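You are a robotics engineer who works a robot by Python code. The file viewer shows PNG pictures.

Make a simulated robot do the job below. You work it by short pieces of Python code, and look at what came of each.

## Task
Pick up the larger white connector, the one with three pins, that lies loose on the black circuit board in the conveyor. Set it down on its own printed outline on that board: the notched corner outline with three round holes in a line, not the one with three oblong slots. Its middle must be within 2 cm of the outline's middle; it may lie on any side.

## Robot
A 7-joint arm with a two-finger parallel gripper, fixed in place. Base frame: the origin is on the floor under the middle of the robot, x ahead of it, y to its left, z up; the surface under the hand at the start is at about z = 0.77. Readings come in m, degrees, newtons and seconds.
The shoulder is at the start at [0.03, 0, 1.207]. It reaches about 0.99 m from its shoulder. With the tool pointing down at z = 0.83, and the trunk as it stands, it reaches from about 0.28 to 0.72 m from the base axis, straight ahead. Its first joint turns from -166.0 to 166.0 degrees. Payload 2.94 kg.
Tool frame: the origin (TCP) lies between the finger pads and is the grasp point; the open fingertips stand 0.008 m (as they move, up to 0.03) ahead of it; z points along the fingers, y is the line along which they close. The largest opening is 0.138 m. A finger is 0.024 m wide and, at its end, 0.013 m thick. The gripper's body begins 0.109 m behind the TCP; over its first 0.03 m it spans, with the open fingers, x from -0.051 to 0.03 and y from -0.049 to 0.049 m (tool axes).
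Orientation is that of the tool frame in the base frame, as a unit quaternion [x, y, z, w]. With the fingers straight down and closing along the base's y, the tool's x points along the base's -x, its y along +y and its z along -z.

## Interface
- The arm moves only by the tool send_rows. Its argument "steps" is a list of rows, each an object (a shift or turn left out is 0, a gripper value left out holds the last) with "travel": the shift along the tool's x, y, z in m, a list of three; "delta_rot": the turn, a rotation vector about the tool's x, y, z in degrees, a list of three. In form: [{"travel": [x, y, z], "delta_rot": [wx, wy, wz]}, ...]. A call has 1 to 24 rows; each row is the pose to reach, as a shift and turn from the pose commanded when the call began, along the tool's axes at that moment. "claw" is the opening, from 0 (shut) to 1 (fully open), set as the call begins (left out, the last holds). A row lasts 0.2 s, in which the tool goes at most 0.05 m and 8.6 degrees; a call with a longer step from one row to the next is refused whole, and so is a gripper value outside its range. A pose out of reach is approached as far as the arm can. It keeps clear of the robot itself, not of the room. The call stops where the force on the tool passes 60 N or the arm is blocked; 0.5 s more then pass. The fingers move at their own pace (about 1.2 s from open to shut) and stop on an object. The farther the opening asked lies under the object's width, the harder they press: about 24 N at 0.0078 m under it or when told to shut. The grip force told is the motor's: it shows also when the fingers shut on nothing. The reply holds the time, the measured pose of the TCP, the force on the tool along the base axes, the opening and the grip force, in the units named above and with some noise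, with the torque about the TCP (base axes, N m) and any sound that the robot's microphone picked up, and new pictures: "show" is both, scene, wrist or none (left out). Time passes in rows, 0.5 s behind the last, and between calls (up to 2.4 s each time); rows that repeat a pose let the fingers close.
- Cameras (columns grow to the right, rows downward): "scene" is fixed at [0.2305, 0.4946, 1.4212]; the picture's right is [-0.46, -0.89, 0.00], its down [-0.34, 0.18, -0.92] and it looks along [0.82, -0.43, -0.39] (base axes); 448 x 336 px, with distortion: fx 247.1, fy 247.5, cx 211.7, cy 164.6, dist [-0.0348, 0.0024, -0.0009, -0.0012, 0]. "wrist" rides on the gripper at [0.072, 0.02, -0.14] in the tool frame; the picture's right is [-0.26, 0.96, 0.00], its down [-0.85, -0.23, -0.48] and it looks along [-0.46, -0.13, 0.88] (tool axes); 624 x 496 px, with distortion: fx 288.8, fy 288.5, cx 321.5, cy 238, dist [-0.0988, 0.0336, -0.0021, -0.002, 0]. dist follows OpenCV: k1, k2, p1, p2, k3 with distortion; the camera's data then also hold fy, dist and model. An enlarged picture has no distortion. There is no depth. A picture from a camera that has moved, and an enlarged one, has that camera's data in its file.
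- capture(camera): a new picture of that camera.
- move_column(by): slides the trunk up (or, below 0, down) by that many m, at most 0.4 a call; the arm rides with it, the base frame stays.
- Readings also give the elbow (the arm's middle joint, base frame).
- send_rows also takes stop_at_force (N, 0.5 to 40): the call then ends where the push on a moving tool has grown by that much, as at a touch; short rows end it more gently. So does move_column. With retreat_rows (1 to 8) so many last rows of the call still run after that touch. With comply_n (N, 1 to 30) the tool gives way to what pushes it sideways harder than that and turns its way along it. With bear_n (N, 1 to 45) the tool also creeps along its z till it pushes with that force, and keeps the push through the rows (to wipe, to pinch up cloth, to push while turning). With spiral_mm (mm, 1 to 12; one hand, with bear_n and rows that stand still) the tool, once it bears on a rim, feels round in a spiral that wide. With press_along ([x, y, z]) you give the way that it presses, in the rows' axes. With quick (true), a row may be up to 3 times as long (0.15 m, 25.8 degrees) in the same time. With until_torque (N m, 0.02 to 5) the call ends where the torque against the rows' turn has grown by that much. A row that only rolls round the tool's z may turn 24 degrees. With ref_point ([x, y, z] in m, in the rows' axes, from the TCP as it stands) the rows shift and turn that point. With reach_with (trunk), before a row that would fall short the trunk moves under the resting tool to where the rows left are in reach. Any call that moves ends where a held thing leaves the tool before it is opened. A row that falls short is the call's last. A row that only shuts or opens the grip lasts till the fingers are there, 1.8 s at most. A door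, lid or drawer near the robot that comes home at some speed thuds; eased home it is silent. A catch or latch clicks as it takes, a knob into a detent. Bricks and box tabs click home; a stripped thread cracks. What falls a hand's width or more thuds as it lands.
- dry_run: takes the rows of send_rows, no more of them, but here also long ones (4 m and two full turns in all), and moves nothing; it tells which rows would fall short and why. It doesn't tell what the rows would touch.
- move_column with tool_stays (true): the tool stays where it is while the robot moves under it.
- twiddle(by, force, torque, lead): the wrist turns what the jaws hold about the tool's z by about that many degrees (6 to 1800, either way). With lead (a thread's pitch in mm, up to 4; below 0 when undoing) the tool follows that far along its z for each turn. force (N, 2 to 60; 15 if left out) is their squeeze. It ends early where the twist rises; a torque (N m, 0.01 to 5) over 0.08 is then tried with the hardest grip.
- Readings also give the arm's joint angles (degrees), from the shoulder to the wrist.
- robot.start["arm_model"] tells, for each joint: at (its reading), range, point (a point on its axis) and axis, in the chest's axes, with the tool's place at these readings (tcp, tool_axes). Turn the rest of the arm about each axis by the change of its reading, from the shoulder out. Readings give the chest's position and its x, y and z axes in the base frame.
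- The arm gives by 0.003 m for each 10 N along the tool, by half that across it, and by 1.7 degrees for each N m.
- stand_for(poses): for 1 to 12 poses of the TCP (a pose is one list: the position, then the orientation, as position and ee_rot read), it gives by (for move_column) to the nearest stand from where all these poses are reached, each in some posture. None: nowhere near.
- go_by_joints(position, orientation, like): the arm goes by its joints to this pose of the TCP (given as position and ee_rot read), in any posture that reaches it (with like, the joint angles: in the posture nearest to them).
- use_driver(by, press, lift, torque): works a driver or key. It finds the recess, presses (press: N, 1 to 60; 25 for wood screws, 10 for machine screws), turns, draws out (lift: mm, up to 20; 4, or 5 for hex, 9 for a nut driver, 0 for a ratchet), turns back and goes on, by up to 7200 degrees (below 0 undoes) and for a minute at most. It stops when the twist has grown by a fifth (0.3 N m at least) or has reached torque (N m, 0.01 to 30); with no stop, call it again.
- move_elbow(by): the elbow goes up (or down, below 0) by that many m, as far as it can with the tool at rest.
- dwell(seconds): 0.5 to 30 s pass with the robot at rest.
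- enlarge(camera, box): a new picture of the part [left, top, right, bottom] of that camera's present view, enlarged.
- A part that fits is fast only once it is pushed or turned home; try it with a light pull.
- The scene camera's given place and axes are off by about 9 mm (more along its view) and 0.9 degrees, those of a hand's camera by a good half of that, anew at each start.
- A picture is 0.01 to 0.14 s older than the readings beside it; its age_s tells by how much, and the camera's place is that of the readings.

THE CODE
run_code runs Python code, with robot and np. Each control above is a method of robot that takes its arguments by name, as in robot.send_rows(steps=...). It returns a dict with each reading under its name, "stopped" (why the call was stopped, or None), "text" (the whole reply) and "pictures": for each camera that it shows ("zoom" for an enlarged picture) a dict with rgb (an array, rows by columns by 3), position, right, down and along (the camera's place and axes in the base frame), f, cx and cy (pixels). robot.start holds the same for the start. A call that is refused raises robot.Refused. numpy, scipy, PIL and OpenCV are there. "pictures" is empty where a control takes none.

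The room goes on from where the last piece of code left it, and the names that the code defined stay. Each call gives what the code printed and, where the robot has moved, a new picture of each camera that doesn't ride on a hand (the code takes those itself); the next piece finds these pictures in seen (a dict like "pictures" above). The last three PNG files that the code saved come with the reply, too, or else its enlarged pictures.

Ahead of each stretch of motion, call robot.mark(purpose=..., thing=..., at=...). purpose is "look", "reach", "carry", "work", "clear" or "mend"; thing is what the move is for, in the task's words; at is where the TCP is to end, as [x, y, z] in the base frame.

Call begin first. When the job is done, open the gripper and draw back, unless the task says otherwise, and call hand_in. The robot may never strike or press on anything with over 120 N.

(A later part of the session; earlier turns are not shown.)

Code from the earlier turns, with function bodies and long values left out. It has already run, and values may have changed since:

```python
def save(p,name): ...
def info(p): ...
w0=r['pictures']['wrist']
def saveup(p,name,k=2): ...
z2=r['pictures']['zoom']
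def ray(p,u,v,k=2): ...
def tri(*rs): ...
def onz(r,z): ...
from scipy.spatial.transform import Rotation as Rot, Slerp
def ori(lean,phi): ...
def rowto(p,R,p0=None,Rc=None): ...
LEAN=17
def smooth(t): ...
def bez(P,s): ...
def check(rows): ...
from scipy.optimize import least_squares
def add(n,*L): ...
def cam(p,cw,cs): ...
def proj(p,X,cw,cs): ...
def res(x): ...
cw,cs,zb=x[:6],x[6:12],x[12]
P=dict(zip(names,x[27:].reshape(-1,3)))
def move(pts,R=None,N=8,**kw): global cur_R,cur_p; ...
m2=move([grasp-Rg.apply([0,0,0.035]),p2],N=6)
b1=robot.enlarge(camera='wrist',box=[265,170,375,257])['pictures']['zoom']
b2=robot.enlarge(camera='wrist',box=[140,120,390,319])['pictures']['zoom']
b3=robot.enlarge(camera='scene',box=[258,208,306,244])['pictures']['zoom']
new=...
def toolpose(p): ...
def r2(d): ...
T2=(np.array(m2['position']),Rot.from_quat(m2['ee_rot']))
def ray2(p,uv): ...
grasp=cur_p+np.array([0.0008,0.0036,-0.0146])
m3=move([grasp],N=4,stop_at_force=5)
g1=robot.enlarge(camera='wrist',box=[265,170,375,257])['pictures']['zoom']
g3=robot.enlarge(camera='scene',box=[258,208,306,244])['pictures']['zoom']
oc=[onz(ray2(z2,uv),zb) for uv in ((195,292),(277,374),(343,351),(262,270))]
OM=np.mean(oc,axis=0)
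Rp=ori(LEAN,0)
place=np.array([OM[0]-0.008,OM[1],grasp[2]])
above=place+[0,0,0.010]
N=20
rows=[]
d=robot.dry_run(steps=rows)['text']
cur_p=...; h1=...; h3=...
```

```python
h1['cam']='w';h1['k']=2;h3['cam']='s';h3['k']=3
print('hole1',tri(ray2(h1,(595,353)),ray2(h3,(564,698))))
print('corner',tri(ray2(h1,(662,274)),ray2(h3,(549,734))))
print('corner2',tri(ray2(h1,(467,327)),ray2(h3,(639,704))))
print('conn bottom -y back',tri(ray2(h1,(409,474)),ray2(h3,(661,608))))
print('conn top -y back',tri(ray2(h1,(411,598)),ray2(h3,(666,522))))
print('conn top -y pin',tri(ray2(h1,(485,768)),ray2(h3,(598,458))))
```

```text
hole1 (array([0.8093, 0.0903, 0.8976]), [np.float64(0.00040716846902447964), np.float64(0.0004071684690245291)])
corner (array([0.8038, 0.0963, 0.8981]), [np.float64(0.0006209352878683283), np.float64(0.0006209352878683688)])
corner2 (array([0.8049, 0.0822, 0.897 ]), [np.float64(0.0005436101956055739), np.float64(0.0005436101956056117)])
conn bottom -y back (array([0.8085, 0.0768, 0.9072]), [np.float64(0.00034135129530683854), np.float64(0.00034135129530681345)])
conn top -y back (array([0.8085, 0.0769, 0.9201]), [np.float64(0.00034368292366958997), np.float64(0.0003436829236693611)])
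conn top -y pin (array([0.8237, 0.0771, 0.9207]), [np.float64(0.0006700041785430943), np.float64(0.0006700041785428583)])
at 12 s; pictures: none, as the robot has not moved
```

```python
place=cur_p+np.array([0.0005,0,-0.0108])
robot.mark(purpose='carry',thing='the larger white connector, onto its printed outline with three round holes',at=[float(v) for v in place])
m6=move([place],N=5,stop_at_force=3)
i1=robot.enlarge(camera='wrist',box=[255,155,385,258])['pictures']['zoom']; saveup(i1,'i1.png')
i3=robot.enlarge(camera='scene',box=[222,200,270,236])['pictures']['zoom']; saveup(i3,'i3.png',3)
```

```text
(np.float64(0.0032002240921535498), np.float64(0.0)) every row is in reach
clock: 13.7
position: [0.8057, 0.0906, 0.9323]
ee_rot: [-0.001, 0.989, -0.003, 0.149]
ft_force: [0.2, 0.4, 0.7]
wrist_torque: [-0.01, 0.04, 0.04]
grip_width: 0.0247
grasp_force: 19.5
joint angles: [-8.2, 75.9, -3.0, 31.1, 0.5, 56.2, 7.8]
elbow: [0.3819, 0.0478, 1.2631]
joints allow a turn about the tool's z of: [170.0, -190.0]
trunk travel left (down, up): [-0.427, 0.027]
chest position: [-0.0007, -0.0003, 1.2066]
chest axes: [[1.0, 0.0, 0.0002], [0.0, 1.0, 0.0], [-0.0002, 0.0, 1.0]]
at 14 s; pictures: scene, i1.png, i3.png
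```

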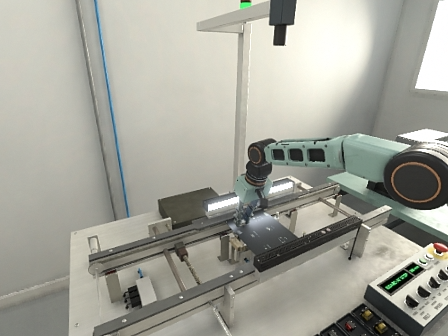

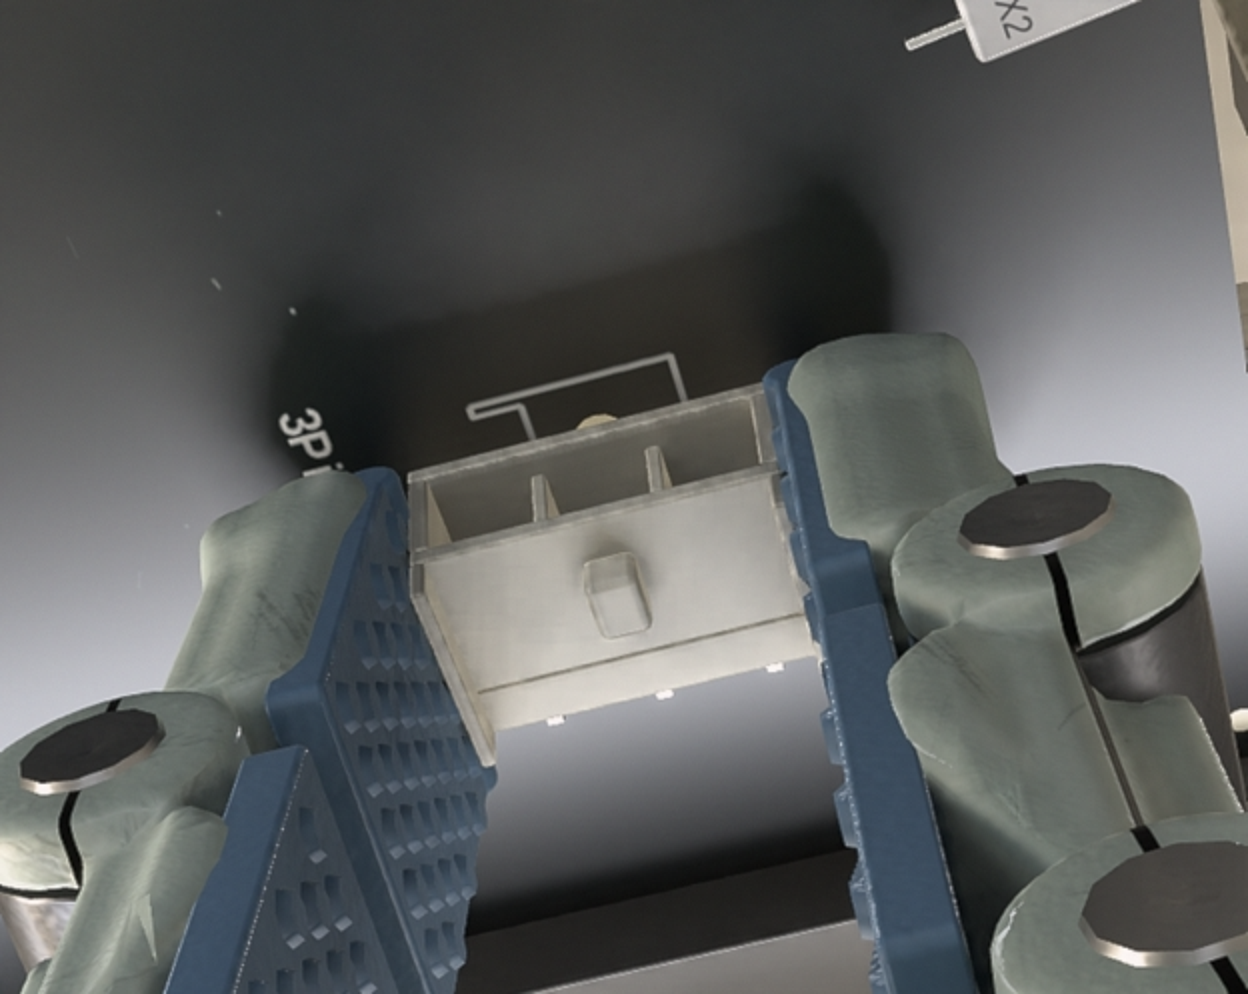

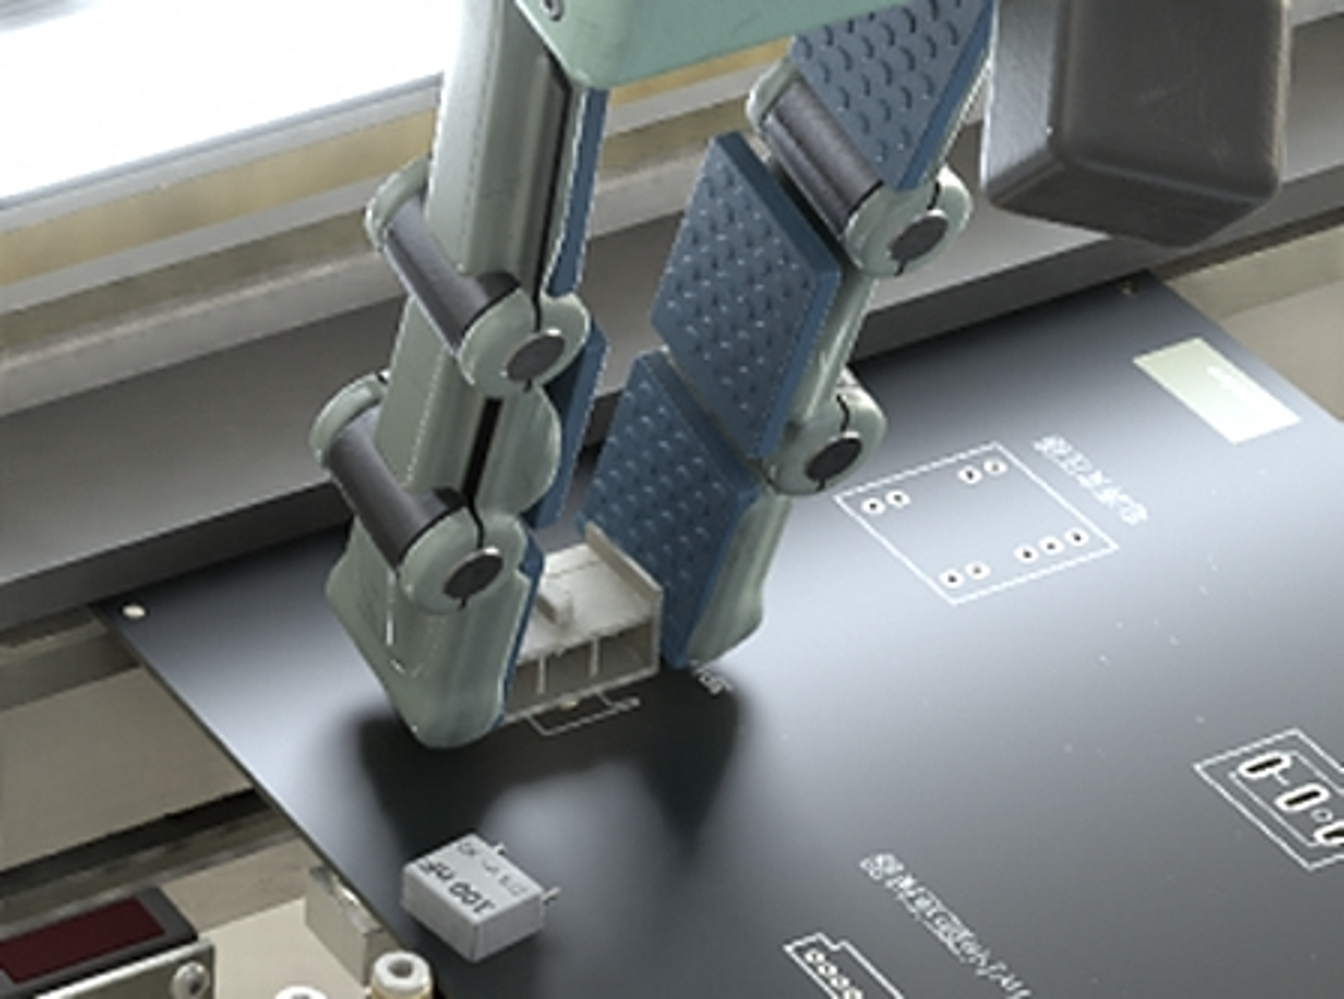

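```python
i1['cam']='w';i1['k']=2;i3['cam']='s';i3['k']=3
ca=tri(ray2(i1,(672,355)),ray2(i3,(549,734)))[0]; cb=tri(ray2(i1,(469,409)),ray2(i3,(639,704)))[0]; cc=tri(ray2(i1,(409,474)),ray2(i3,(656,672)))[0]
print(ca,cb,cc); gap=cc[2]-cb[2]; print('gap',gap)
if gap<0.001:
    back=cur_p+np.array([-0.075,-0.02,0.125])
    robot.mark(purpose='clear',thing='the larger white connector with three pins',at=[float(v) for v in back])
    r=robot.send_rows(steps=[{'travel':[0,0,0]}],claw=0.044/0.138); print(r['text'])
    m7=move([cur_p-Rp.apply([0,0,0.08]),back],N=10)
    j1=robot.enlarge(camera='wrist',box=[215,135,395,278])['pictures']['zoom']; saveup(j1,'j1.png')
    j3=robot.enlarge(camera='scene',box=[222,200,270,236])['pictures']['zoom']; saveup(j3,'j3.png',3)
    j4=robot.enlarge(camera='scene',box=[190,160,400,300])['pictures']['zoom']; saveup(j4,'j4.png',3)
```

```text
[0.8031 0.0966 0.8986] [0.8041 0.0826 0.8976] [0.8079 0.0773 0.8979]
gap 0.00034311024166100434
clock: 14.2
position: [0.8055, 0.0906, 0.9324]
ee_rot: [-0.001, 0.989, -0.002, 0.149]
ft_force: [-0.2, 0.7, 1.3]
mean force: [-0.19, -0.44, 0.64]
wrist_torque: [0.0, -0.01, -0.03]
grip_width: 0.0433
grasp_force: 0.2
joint angles: [-8.2, 75.7, -3.0, 31.4, 0.5, 56.0, 7.8]
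elbow: [0.3819, 0.0478, 1.2631]
joints allow a turn about the tool's z of: [170.0, -190.0]
trunk travel left (down, up): [-0.427, 0.027]
chest position: [-0.0005, -0.0003, 1.2065]
chest axes: [[1.0, 0.0, 0.0], [0.0, 1.0, 0.0], [0.0, 0.0, 1.0]]
(np.float64(0.021944371714931892), np.float64(0.0)) every row is in reach
clock: 16.6
position: [0.7306, 0.0702, 1.0588]
ee_rot: [-0.001, 0.989, -0.002, 0.15]
ft_force: [0.1, -0.4, -0.1]
wrist_torque: [-0.05, 0.01, -0.03]
grip_width: 0.0433
grasp_force: 0.1
joint angles: [-8.1, 47.8, -3.0, 65.4, 0.2, 49.8, 6.4]
elbow: [0.317, 0.0381, 1.4236]
joints allow a turn about the tool's z of: [190.0, -200.0]
trunk travel left (down, up): [-0.427, 0.027]
chest position: [-0.0007, -0.0003, 1.2065]
chest axes: [[1.0, 0.0, 0.0002], [0.0, 1.0, 0.0], [-0.0002, 0.0, 1.0]]
at 17 s; pictures: scene, j1.png, j3.png, j4.png
```

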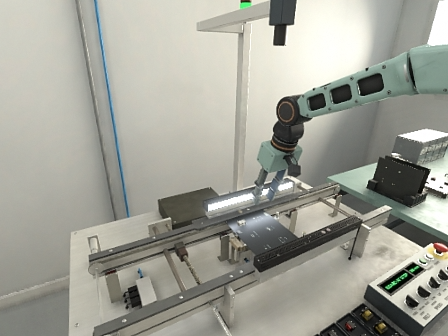

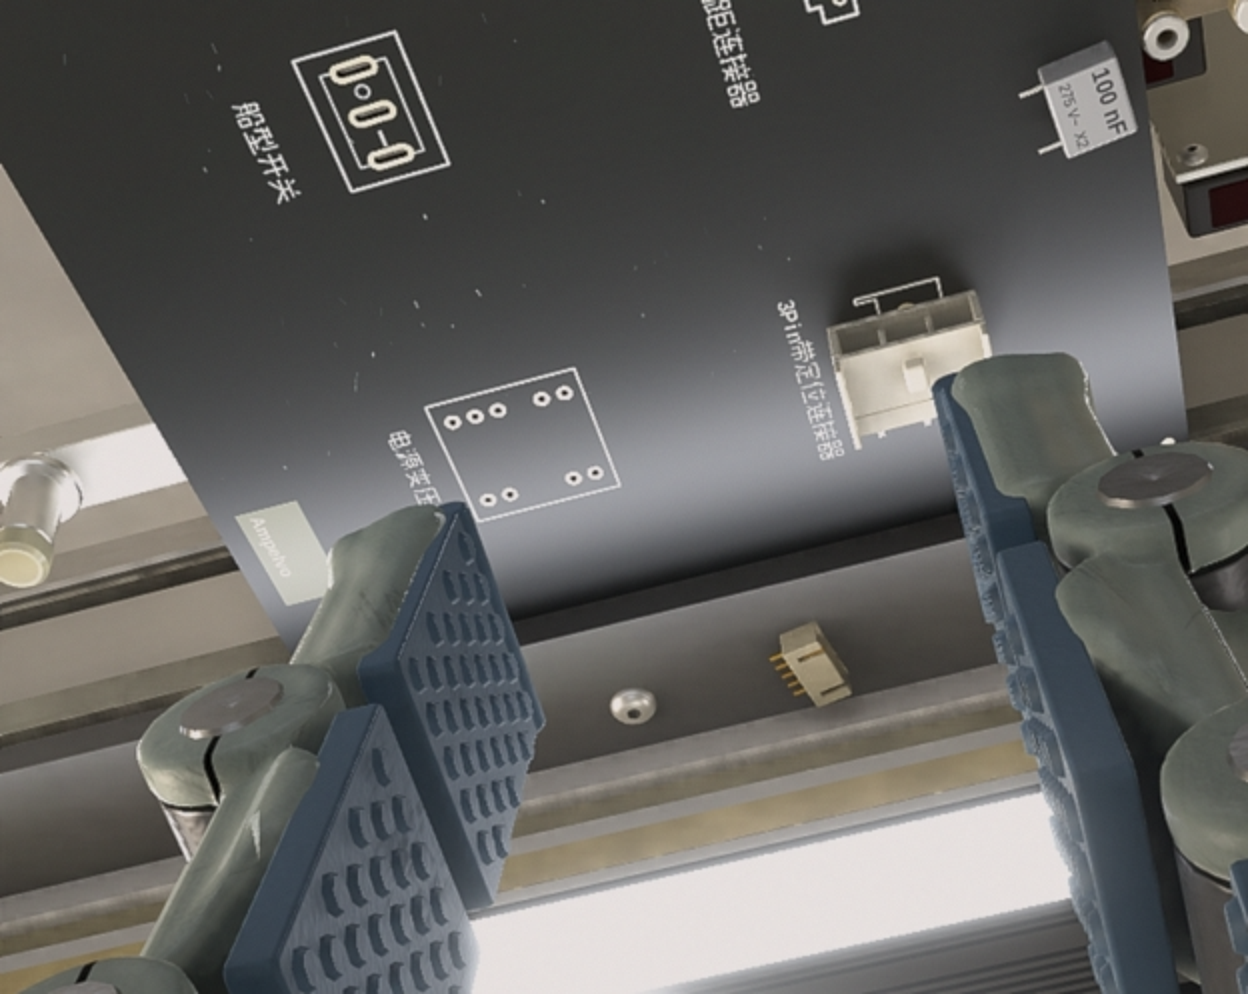

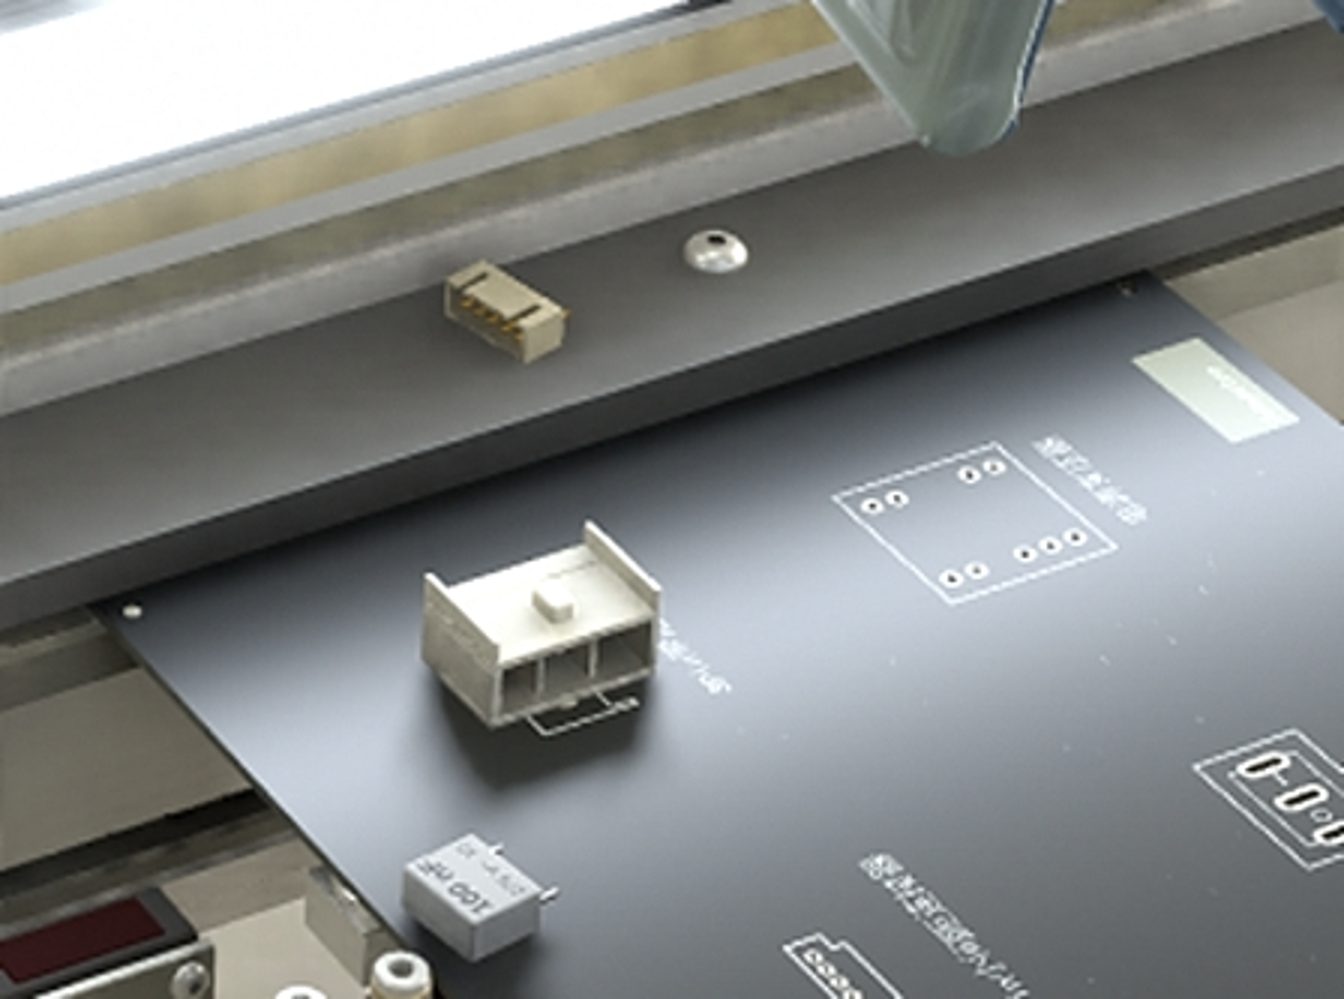

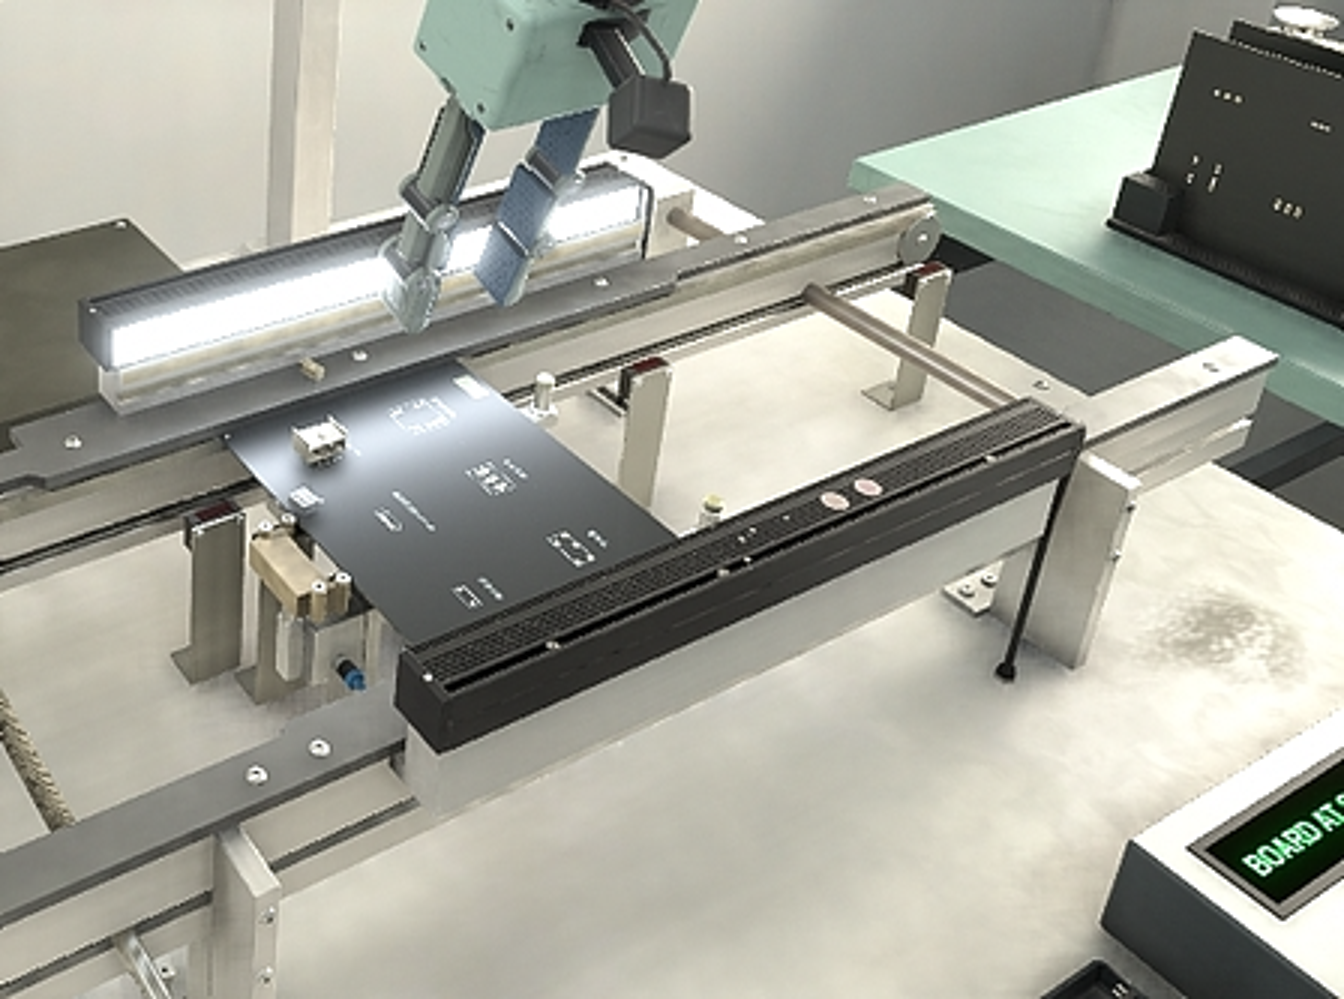

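```python
j3['cam']='s';j3['k']=3
c=(onz(ray2(j3,(422,657)),zb)+onz(ray2(j3,(655,672)),zb))/2
print(c,OM,np.linalg.norm((c-OM)[:2]))
```

```text
[0.8146 0.0903 0.8989] [0.8149 0.0903 0.8989] 0.00031118672787630786
at 17 s; pictures: none, as the robot has not moved
```

Request:
hand_in()

```text
Handed in.
```

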